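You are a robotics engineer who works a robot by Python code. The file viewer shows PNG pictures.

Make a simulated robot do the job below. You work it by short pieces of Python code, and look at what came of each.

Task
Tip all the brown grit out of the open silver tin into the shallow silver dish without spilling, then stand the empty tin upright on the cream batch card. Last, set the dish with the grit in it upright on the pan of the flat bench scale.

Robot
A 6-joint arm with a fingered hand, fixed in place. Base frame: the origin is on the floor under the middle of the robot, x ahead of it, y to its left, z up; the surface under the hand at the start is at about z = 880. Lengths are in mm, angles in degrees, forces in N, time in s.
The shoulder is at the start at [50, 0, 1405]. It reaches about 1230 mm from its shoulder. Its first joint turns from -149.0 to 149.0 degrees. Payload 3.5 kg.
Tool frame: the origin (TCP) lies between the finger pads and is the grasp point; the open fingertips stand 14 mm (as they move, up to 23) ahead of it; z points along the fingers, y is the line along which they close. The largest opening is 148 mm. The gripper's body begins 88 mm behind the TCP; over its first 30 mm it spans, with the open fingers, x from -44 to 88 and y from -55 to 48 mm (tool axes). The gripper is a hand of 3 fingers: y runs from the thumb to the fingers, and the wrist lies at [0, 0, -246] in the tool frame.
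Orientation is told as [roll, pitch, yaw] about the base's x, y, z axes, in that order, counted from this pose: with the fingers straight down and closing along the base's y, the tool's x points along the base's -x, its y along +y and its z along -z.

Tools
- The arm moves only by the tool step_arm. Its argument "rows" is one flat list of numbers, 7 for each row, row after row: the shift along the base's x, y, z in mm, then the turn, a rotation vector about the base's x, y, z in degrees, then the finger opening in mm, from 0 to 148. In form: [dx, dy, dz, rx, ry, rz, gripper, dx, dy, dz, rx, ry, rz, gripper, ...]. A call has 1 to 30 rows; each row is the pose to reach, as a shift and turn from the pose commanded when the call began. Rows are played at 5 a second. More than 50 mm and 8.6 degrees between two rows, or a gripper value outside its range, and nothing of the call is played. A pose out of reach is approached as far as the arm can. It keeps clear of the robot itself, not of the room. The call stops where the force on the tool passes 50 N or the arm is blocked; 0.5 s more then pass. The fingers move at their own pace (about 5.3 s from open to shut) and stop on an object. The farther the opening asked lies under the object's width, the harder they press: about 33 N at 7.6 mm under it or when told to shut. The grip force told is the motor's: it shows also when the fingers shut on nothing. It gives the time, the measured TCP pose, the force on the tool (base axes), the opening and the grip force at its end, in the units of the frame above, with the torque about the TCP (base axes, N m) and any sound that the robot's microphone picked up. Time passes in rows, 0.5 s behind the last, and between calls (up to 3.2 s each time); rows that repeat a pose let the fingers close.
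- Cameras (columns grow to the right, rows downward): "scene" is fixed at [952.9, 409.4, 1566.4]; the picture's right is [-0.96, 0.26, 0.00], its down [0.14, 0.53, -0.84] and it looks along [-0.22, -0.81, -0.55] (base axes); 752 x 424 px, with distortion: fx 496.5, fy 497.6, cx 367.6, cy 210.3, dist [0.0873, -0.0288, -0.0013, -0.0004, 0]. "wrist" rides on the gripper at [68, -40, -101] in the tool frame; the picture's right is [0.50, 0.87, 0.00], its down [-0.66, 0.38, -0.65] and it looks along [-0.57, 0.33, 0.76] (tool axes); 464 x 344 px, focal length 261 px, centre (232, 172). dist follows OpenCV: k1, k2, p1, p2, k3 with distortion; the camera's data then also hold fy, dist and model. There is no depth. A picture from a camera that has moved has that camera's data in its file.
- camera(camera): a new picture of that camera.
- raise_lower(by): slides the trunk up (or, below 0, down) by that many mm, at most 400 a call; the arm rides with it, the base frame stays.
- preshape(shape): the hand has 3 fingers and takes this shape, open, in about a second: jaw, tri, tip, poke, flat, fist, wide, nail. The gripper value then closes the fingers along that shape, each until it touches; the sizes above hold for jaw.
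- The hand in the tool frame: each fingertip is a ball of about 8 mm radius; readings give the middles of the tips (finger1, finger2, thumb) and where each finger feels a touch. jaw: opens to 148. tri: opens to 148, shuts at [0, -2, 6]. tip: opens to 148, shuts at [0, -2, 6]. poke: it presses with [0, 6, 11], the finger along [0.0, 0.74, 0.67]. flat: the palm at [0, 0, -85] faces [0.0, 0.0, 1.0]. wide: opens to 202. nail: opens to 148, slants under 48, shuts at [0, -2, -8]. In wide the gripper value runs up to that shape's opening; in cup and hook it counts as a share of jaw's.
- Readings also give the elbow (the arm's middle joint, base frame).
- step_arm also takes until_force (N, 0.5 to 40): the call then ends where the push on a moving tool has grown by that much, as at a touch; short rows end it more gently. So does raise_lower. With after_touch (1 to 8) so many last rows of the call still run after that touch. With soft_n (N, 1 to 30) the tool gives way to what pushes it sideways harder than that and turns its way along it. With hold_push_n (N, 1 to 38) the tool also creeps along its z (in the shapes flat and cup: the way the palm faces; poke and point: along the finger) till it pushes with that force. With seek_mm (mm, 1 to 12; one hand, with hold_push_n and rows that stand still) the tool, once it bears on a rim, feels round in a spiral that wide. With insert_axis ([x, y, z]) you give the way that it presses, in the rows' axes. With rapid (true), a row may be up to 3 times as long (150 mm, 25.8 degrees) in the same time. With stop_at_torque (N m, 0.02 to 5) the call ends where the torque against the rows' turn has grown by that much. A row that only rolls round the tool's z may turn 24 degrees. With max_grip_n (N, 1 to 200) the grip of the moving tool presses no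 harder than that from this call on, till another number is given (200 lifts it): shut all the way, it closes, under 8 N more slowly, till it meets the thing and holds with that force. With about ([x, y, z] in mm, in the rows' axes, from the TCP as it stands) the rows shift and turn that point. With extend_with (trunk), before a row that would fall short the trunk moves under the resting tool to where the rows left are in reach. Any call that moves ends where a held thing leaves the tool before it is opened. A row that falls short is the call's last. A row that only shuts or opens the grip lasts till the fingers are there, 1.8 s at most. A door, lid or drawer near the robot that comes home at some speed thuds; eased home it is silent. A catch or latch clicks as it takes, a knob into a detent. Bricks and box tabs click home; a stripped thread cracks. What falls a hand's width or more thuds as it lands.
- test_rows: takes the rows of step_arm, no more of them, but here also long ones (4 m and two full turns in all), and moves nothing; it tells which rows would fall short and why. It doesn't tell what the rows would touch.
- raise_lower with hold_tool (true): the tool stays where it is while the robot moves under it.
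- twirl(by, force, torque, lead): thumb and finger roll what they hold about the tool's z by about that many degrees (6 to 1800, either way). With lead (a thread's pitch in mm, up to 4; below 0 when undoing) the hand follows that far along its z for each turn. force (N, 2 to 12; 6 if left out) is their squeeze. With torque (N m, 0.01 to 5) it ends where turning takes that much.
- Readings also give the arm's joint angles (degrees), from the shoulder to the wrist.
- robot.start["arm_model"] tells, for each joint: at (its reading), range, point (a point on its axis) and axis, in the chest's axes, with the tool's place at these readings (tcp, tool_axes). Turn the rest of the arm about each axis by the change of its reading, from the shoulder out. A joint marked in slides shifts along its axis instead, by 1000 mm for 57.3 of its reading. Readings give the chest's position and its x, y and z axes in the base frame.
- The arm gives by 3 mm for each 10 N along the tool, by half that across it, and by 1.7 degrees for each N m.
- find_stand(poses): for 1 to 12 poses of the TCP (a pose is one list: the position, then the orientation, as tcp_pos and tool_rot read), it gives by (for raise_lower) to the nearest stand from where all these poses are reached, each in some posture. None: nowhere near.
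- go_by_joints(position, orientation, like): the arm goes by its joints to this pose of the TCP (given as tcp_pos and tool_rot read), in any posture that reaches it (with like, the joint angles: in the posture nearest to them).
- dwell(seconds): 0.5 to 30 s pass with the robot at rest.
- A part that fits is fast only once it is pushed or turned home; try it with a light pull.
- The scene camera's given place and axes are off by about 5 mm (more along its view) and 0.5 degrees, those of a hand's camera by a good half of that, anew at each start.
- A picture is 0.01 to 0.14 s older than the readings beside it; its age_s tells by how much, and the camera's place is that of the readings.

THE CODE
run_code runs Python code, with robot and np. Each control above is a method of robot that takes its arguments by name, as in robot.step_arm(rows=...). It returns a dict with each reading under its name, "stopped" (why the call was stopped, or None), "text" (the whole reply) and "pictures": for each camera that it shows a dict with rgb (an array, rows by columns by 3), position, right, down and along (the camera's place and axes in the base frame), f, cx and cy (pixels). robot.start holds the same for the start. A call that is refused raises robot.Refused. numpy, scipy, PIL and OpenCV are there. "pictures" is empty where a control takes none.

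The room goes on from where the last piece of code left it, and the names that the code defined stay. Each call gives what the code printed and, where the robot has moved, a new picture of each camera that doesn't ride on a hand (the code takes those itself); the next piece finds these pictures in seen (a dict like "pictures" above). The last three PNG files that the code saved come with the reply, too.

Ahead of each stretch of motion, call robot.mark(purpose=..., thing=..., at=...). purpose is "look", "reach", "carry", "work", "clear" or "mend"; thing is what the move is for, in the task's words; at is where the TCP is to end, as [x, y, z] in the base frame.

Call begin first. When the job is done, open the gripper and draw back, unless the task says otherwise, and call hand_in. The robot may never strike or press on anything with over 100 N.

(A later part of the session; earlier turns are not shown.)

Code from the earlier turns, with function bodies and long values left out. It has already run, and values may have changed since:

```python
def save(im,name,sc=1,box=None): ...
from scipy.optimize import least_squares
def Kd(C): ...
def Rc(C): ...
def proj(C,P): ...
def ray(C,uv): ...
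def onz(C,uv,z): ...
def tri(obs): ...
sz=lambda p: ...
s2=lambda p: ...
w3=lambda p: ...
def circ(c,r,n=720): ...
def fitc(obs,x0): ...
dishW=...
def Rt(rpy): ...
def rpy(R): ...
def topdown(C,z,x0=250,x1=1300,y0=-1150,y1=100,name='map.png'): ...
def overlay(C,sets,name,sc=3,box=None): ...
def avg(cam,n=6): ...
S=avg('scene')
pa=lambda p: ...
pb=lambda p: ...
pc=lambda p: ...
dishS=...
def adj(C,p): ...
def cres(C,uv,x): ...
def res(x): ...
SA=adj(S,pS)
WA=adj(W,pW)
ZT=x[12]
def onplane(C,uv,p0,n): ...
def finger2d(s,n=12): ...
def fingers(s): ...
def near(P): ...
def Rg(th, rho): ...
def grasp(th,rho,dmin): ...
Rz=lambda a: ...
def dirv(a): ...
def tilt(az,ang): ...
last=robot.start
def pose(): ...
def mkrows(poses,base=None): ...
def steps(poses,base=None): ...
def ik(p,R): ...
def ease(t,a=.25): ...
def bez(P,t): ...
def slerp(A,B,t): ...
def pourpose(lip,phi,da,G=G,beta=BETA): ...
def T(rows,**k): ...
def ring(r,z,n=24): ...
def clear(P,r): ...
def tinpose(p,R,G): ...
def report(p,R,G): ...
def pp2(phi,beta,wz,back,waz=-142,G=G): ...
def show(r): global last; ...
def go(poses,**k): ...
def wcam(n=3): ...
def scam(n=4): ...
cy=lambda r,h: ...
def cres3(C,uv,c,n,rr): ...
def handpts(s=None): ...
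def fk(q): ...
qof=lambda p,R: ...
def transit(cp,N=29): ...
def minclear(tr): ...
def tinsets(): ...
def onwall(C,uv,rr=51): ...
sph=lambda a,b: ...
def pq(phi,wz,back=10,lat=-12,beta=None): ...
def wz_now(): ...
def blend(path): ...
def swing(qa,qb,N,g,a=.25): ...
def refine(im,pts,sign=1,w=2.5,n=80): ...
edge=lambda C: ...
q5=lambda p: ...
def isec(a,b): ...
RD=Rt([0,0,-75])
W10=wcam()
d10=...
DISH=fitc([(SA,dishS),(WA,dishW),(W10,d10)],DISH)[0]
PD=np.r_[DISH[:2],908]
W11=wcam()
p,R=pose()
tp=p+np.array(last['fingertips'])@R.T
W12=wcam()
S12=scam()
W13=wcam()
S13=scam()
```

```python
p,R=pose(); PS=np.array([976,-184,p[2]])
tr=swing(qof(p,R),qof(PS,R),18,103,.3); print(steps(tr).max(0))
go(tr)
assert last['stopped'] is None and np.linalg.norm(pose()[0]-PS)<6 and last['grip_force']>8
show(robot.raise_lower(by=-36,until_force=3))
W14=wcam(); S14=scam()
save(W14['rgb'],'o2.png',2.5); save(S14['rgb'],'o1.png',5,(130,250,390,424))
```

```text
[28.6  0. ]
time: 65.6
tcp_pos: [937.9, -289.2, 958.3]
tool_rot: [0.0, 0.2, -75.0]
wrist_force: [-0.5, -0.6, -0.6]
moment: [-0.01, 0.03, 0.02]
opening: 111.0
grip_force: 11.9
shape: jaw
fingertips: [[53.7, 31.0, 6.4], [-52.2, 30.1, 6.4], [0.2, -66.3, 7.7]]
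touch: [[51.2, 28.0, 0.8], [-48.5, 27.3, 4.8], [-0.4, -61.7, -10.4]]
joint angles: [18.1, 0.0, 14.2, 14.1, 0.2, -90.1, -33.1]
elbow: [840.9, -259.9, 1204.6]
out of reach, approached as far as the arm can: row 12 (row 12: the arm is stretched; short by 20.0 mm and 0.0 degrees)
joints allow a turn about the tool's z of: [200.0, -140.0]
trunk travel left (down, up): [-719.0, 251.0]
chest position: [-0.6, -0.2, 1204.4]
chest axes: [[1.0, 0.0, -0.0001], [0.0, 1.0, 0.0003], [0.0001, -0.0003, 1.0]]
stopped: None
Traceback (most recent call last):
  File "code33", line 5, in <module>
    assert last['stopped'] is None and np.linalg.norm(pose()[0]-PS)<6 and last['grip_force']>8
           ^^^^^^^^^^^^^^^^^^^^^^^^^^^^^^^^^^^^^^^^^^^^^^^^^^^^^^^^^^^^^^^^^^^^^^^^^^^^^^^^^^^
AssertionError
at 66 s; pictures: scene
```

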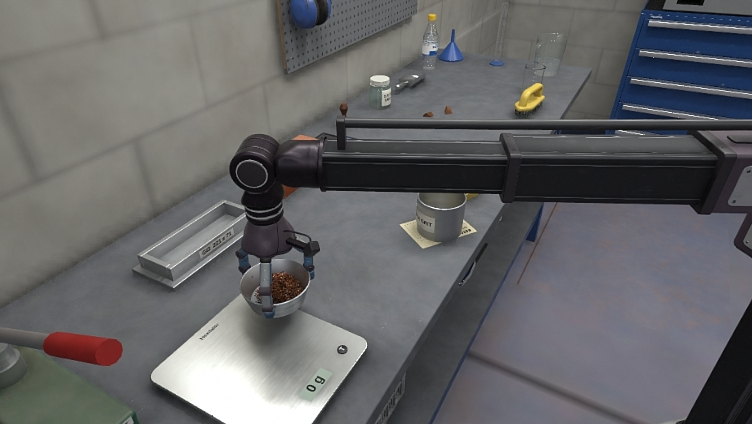

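```python
p,R=pose(); PS[2]=p[2]
tr=swing(qof(p,R),qof(PS,R),10,103,.3); print(steps(tr).max(0)); T(mkrows(tr))
go(tr)
assert last['stopped'] is None and np.linalg.norm(pose()[0]-PS)<6 and last['grip_force']>8
show(robot.raise_lower(by=-36,until_force=3))
W14=wcam(); S14=scam()
save(W14['rgb'],'o2.png',2.5); save(S14['rgb'],'o1.png',5,(130,250,390,424))
```

```text
[16.  0.]
10 would fall short: row 5, 6, 7, 8, 9, 10 (row 5: the arm is stretched; short by 17.0 mm and 0.0 degrees; no clear posture reaches the last pose from here; with extend_with the robot looks for a place from which the rows are in reach)
time: 68.1
tcp_pos: [974.1, -186.4, 958.3]
tool_rot: [0.1, 0.2, -75.0]
wrist_force: [-0.5, 0.2, -1.6]
moment: [0.03, -0.04, 0.01]
opening: 110.7
grip_force: 12.2
shape: jaw
fingertips: [[54.1, 29.4, 6.0], [-52.2, 30.1, 6.4], [0.2, -66.3, 7.7]]
touch: [[50.2, 27.5, 0.5], [-48.0, 26.1, 5.4], [0.6, -62.2, -11.4]]
joint angles: [11.5, 0.0, 14.5, 14.4, 0.2, -90.0, -26.5]
elbow: [876.0, -168.3, 1204.2]
joints allow a turn about the tool's z of: [0.0, 0.0]
trunk travel left (down, up): [-719.0, 251.0]
chest position: [-0.5, 0.0, 1204.4]
chest axes: [[1.0, 0.0, -0.0002], [0.0, 1.0, 0.0001], [0.0002, -0.0001, 1.0]]
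stopped: None
time: 70.8
tcp_pos: [974.4, -187.5, 927.2]
tool_rot: [-0.1, 0.3, -75.0]
wrist_force: [0.1, 0.3, -2.4]
moment: [0.0, 0.01, 0.04]
opening: 109.4
grip_force: 12.4
shape: jaw
fingertips: [[54.1, 29.4, 6.0], [-52.4, 28.7, 6.7], [0.2, -66.1, 5.7]]
touch: [[49.8, 26.8, 2.5], [-47.8, 26.2, 5.0], [0.3, -62.3, -12.4]]
joint angles: [11.5, 0.0, 14.5, 14.4, 0.2, -90.1, -26.5]
elbow: [874.1, -169.8, 1170.6]
trunk travel left (down, up): [-688.0, 282.0]
chest position: [0.8, -0.2, 1173.5]
chest axes: [[1.0, 0.0, -0.0005], [0.0, 1.0, 0.0001], [0.0005, -0.0001, 1.0]]
stopped: the force on the tool changed by as much as was asked; the commanded pose is now the measured one
stopped: the force on the tool changed by as much as was asked; the commanded pose is now the measured one
at 71 s; pictures: scene, o2.png, o1.png
```

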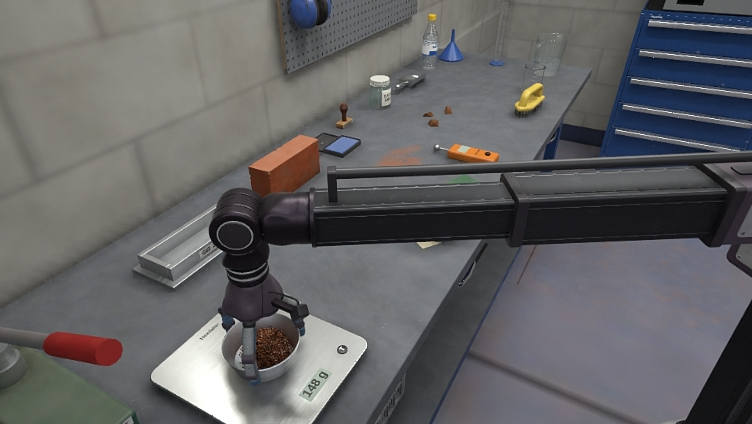

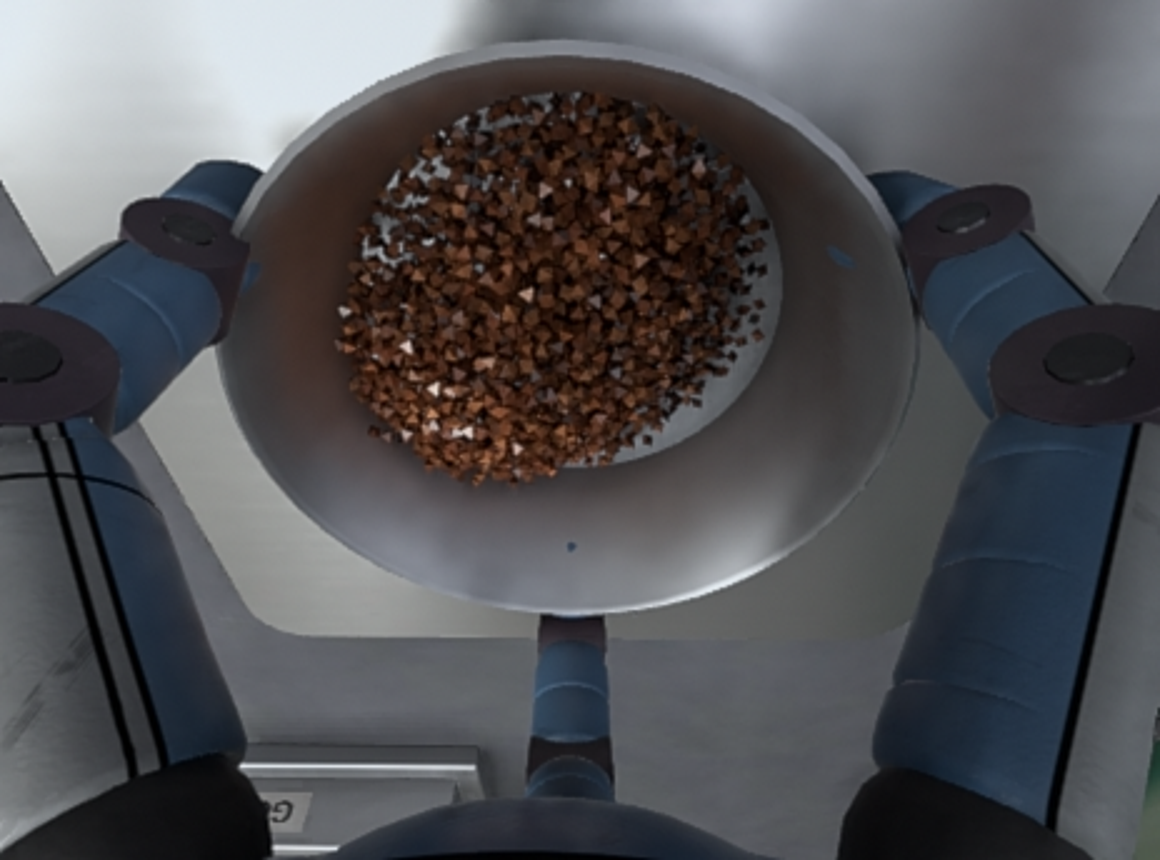

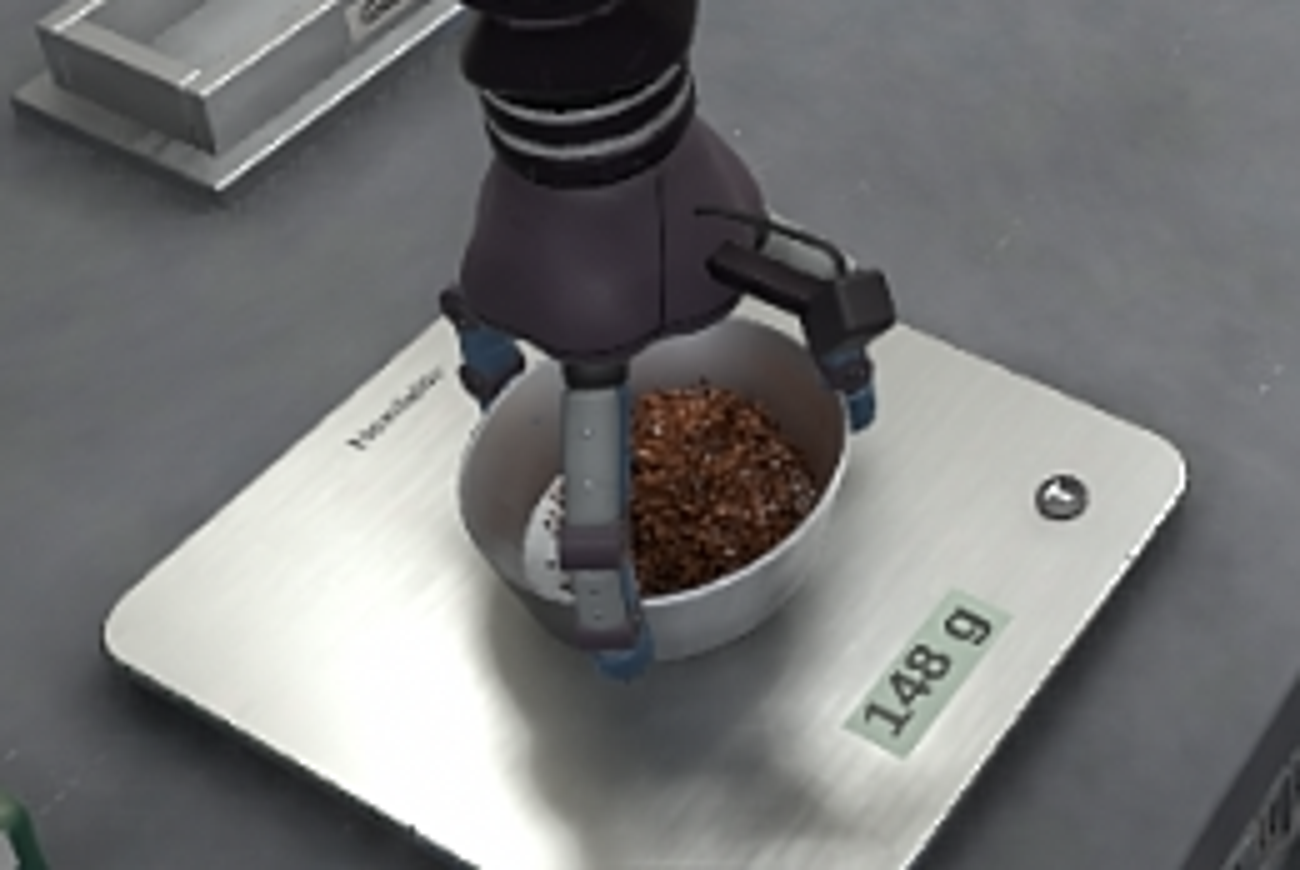

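```python
robot.mark(purpose='clear',thing='dish on the bench scale',at=[974,-187,1097])
show(robot.step_arm(rows=[0,0,0,0,0,0,148]))
assert last['opening']>140
show(robot.raise_lower(by=170))
W15=wcam(); S15=scam()
save(W15['rgb'],'o2.png',2); save(S15['rgb'],'o1.png',3.5,(120,120,520,424))
save(np.clip(np.abs(S15['rgb']-S['rgb'])*4,0,255),'o3.png',2)
```

```text
time: 72.4
tcp_pos: [974.1, -187.5, 927.7]
tool_rot: [0.2, 0.2, -75.0]
wrist_force: [-1.0, 0.0, 1.3]
mean force: [0.08, -0.08, -0.82]
moment: [-0.02, 0.0, -0.01]
opening: 146.1
grip_force: 0.0
shape: jaw
fingertips: [[71.4, 40.9, 4.9], [-70.9, 41.1, 5.9], [0.2, -82.4, 4.3]]
joint angles: [11.5, 0.0, 14.5, 14.4, 0.2, -90.0, -26.5]
elbow: [874.1, -169.8, 1170.6]
joints allow a turn about the tool's z of: [190.0, -140.0]
trunk travel left (down, up): [-688.0, 282.0]
chest position: [0.3, -0.1, 1173.5]
chest axes: [[1.0, 0.0, 0.0], [0.0, 1.0, 0.0], [0.0, 0.0, 1.0]]
stopped: None
time: 74.7
tcp_pos: [974.9, -186.3, 1097.9]
tool_rot: [0.2, 0.2, -75.0]
wrist_force: [0.6, -0.3, 0.4]
moment: [0.0, -0.02, -0.03]
opening: 146.2
grip_force: 0.0
shape: jaw
fingertips: [[71.4, 40.9, 4.9], [-70.9, 41.1, 5.9], [0.2, -82.4, 4.3]]
joint angles: [11.5, 0.0, 14.5, 14.4, 0.2, -90.1, -26.5]
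elbow: [877.0, -167.5, 1344.3]
trunk travel left (down, up): [-858.0, 112.0]
chest position: [-1.0, -0.2, 1344.0]
chest axes: [[1.0, 0.0, 0.0001], [0.0, 1.0, 0.0], [-0.0001, 0.0, 1.0]]
stopped: None
at 75 s; pictures: scene, o2.png, o1.png, o3.png
```

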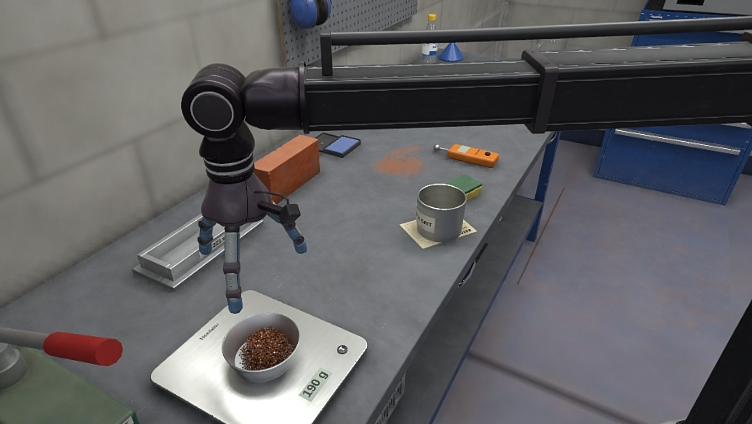

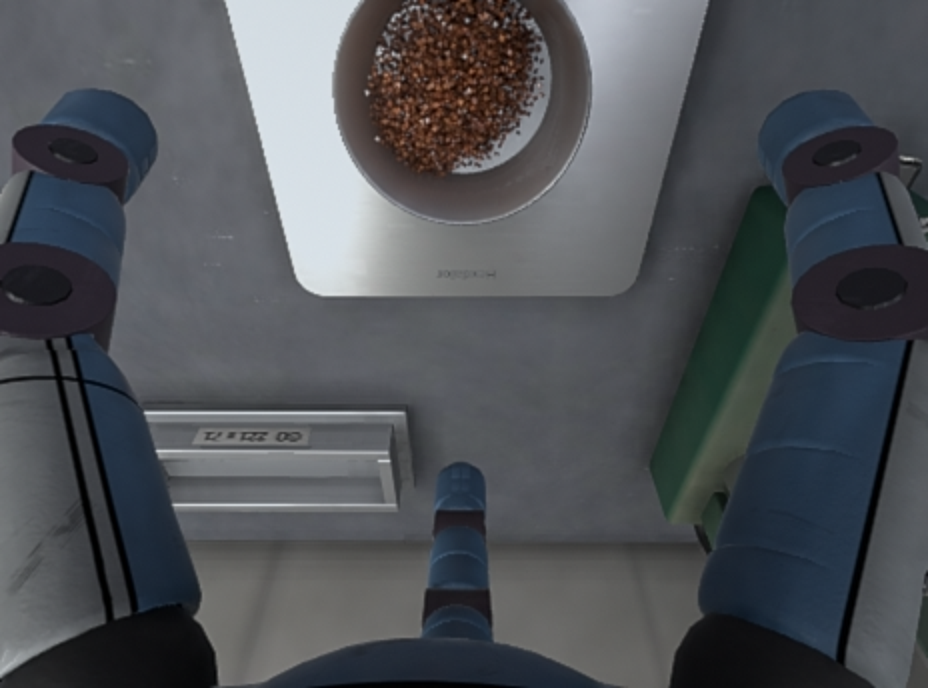

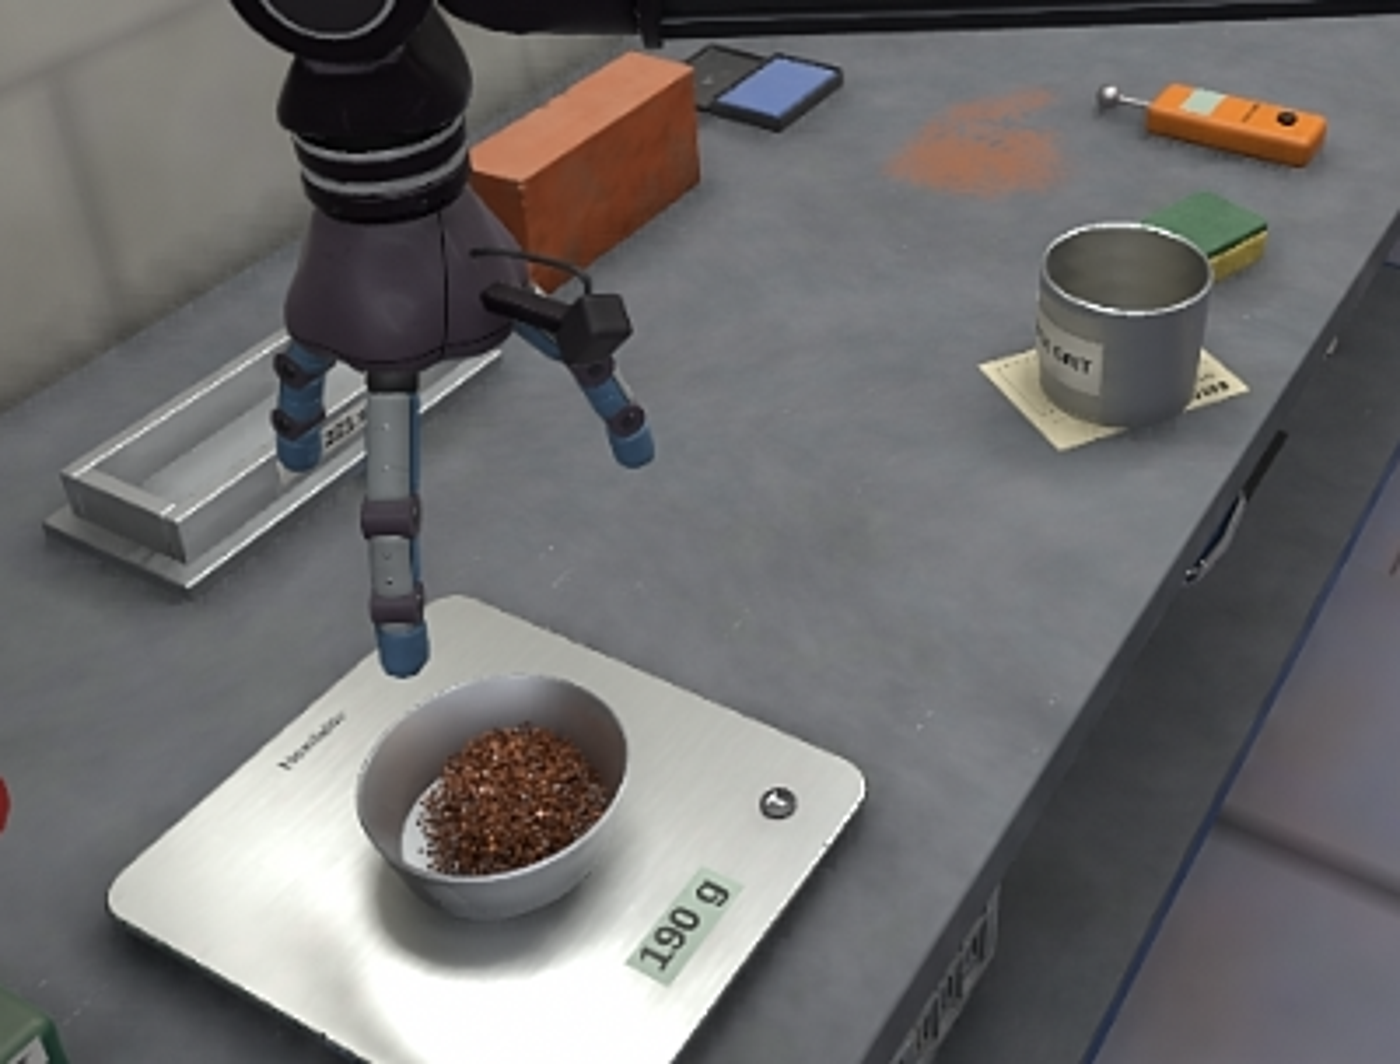

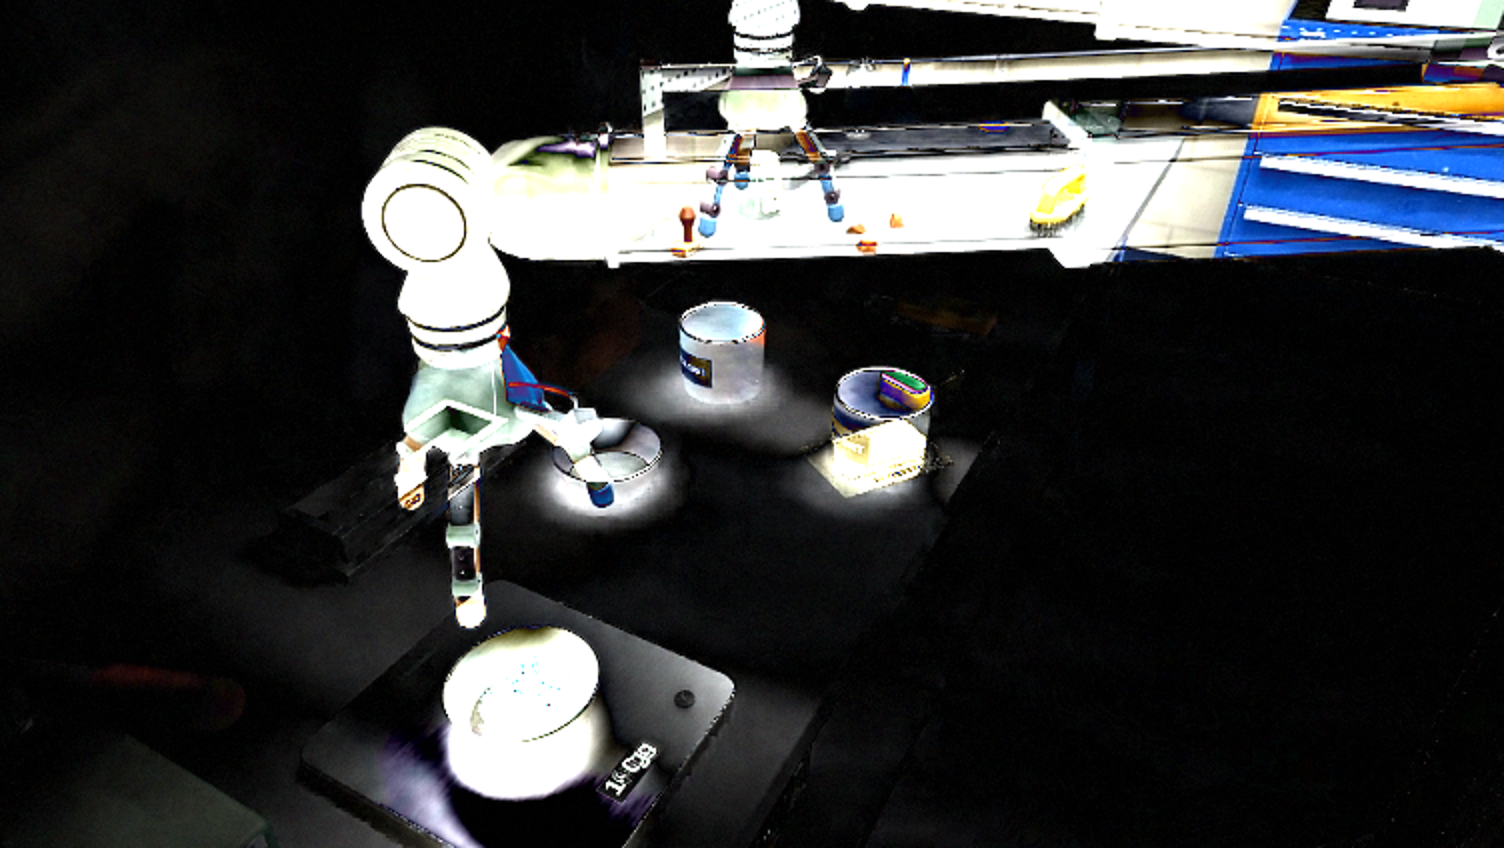

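Request:
hand_in()

```text
Handed in.
```

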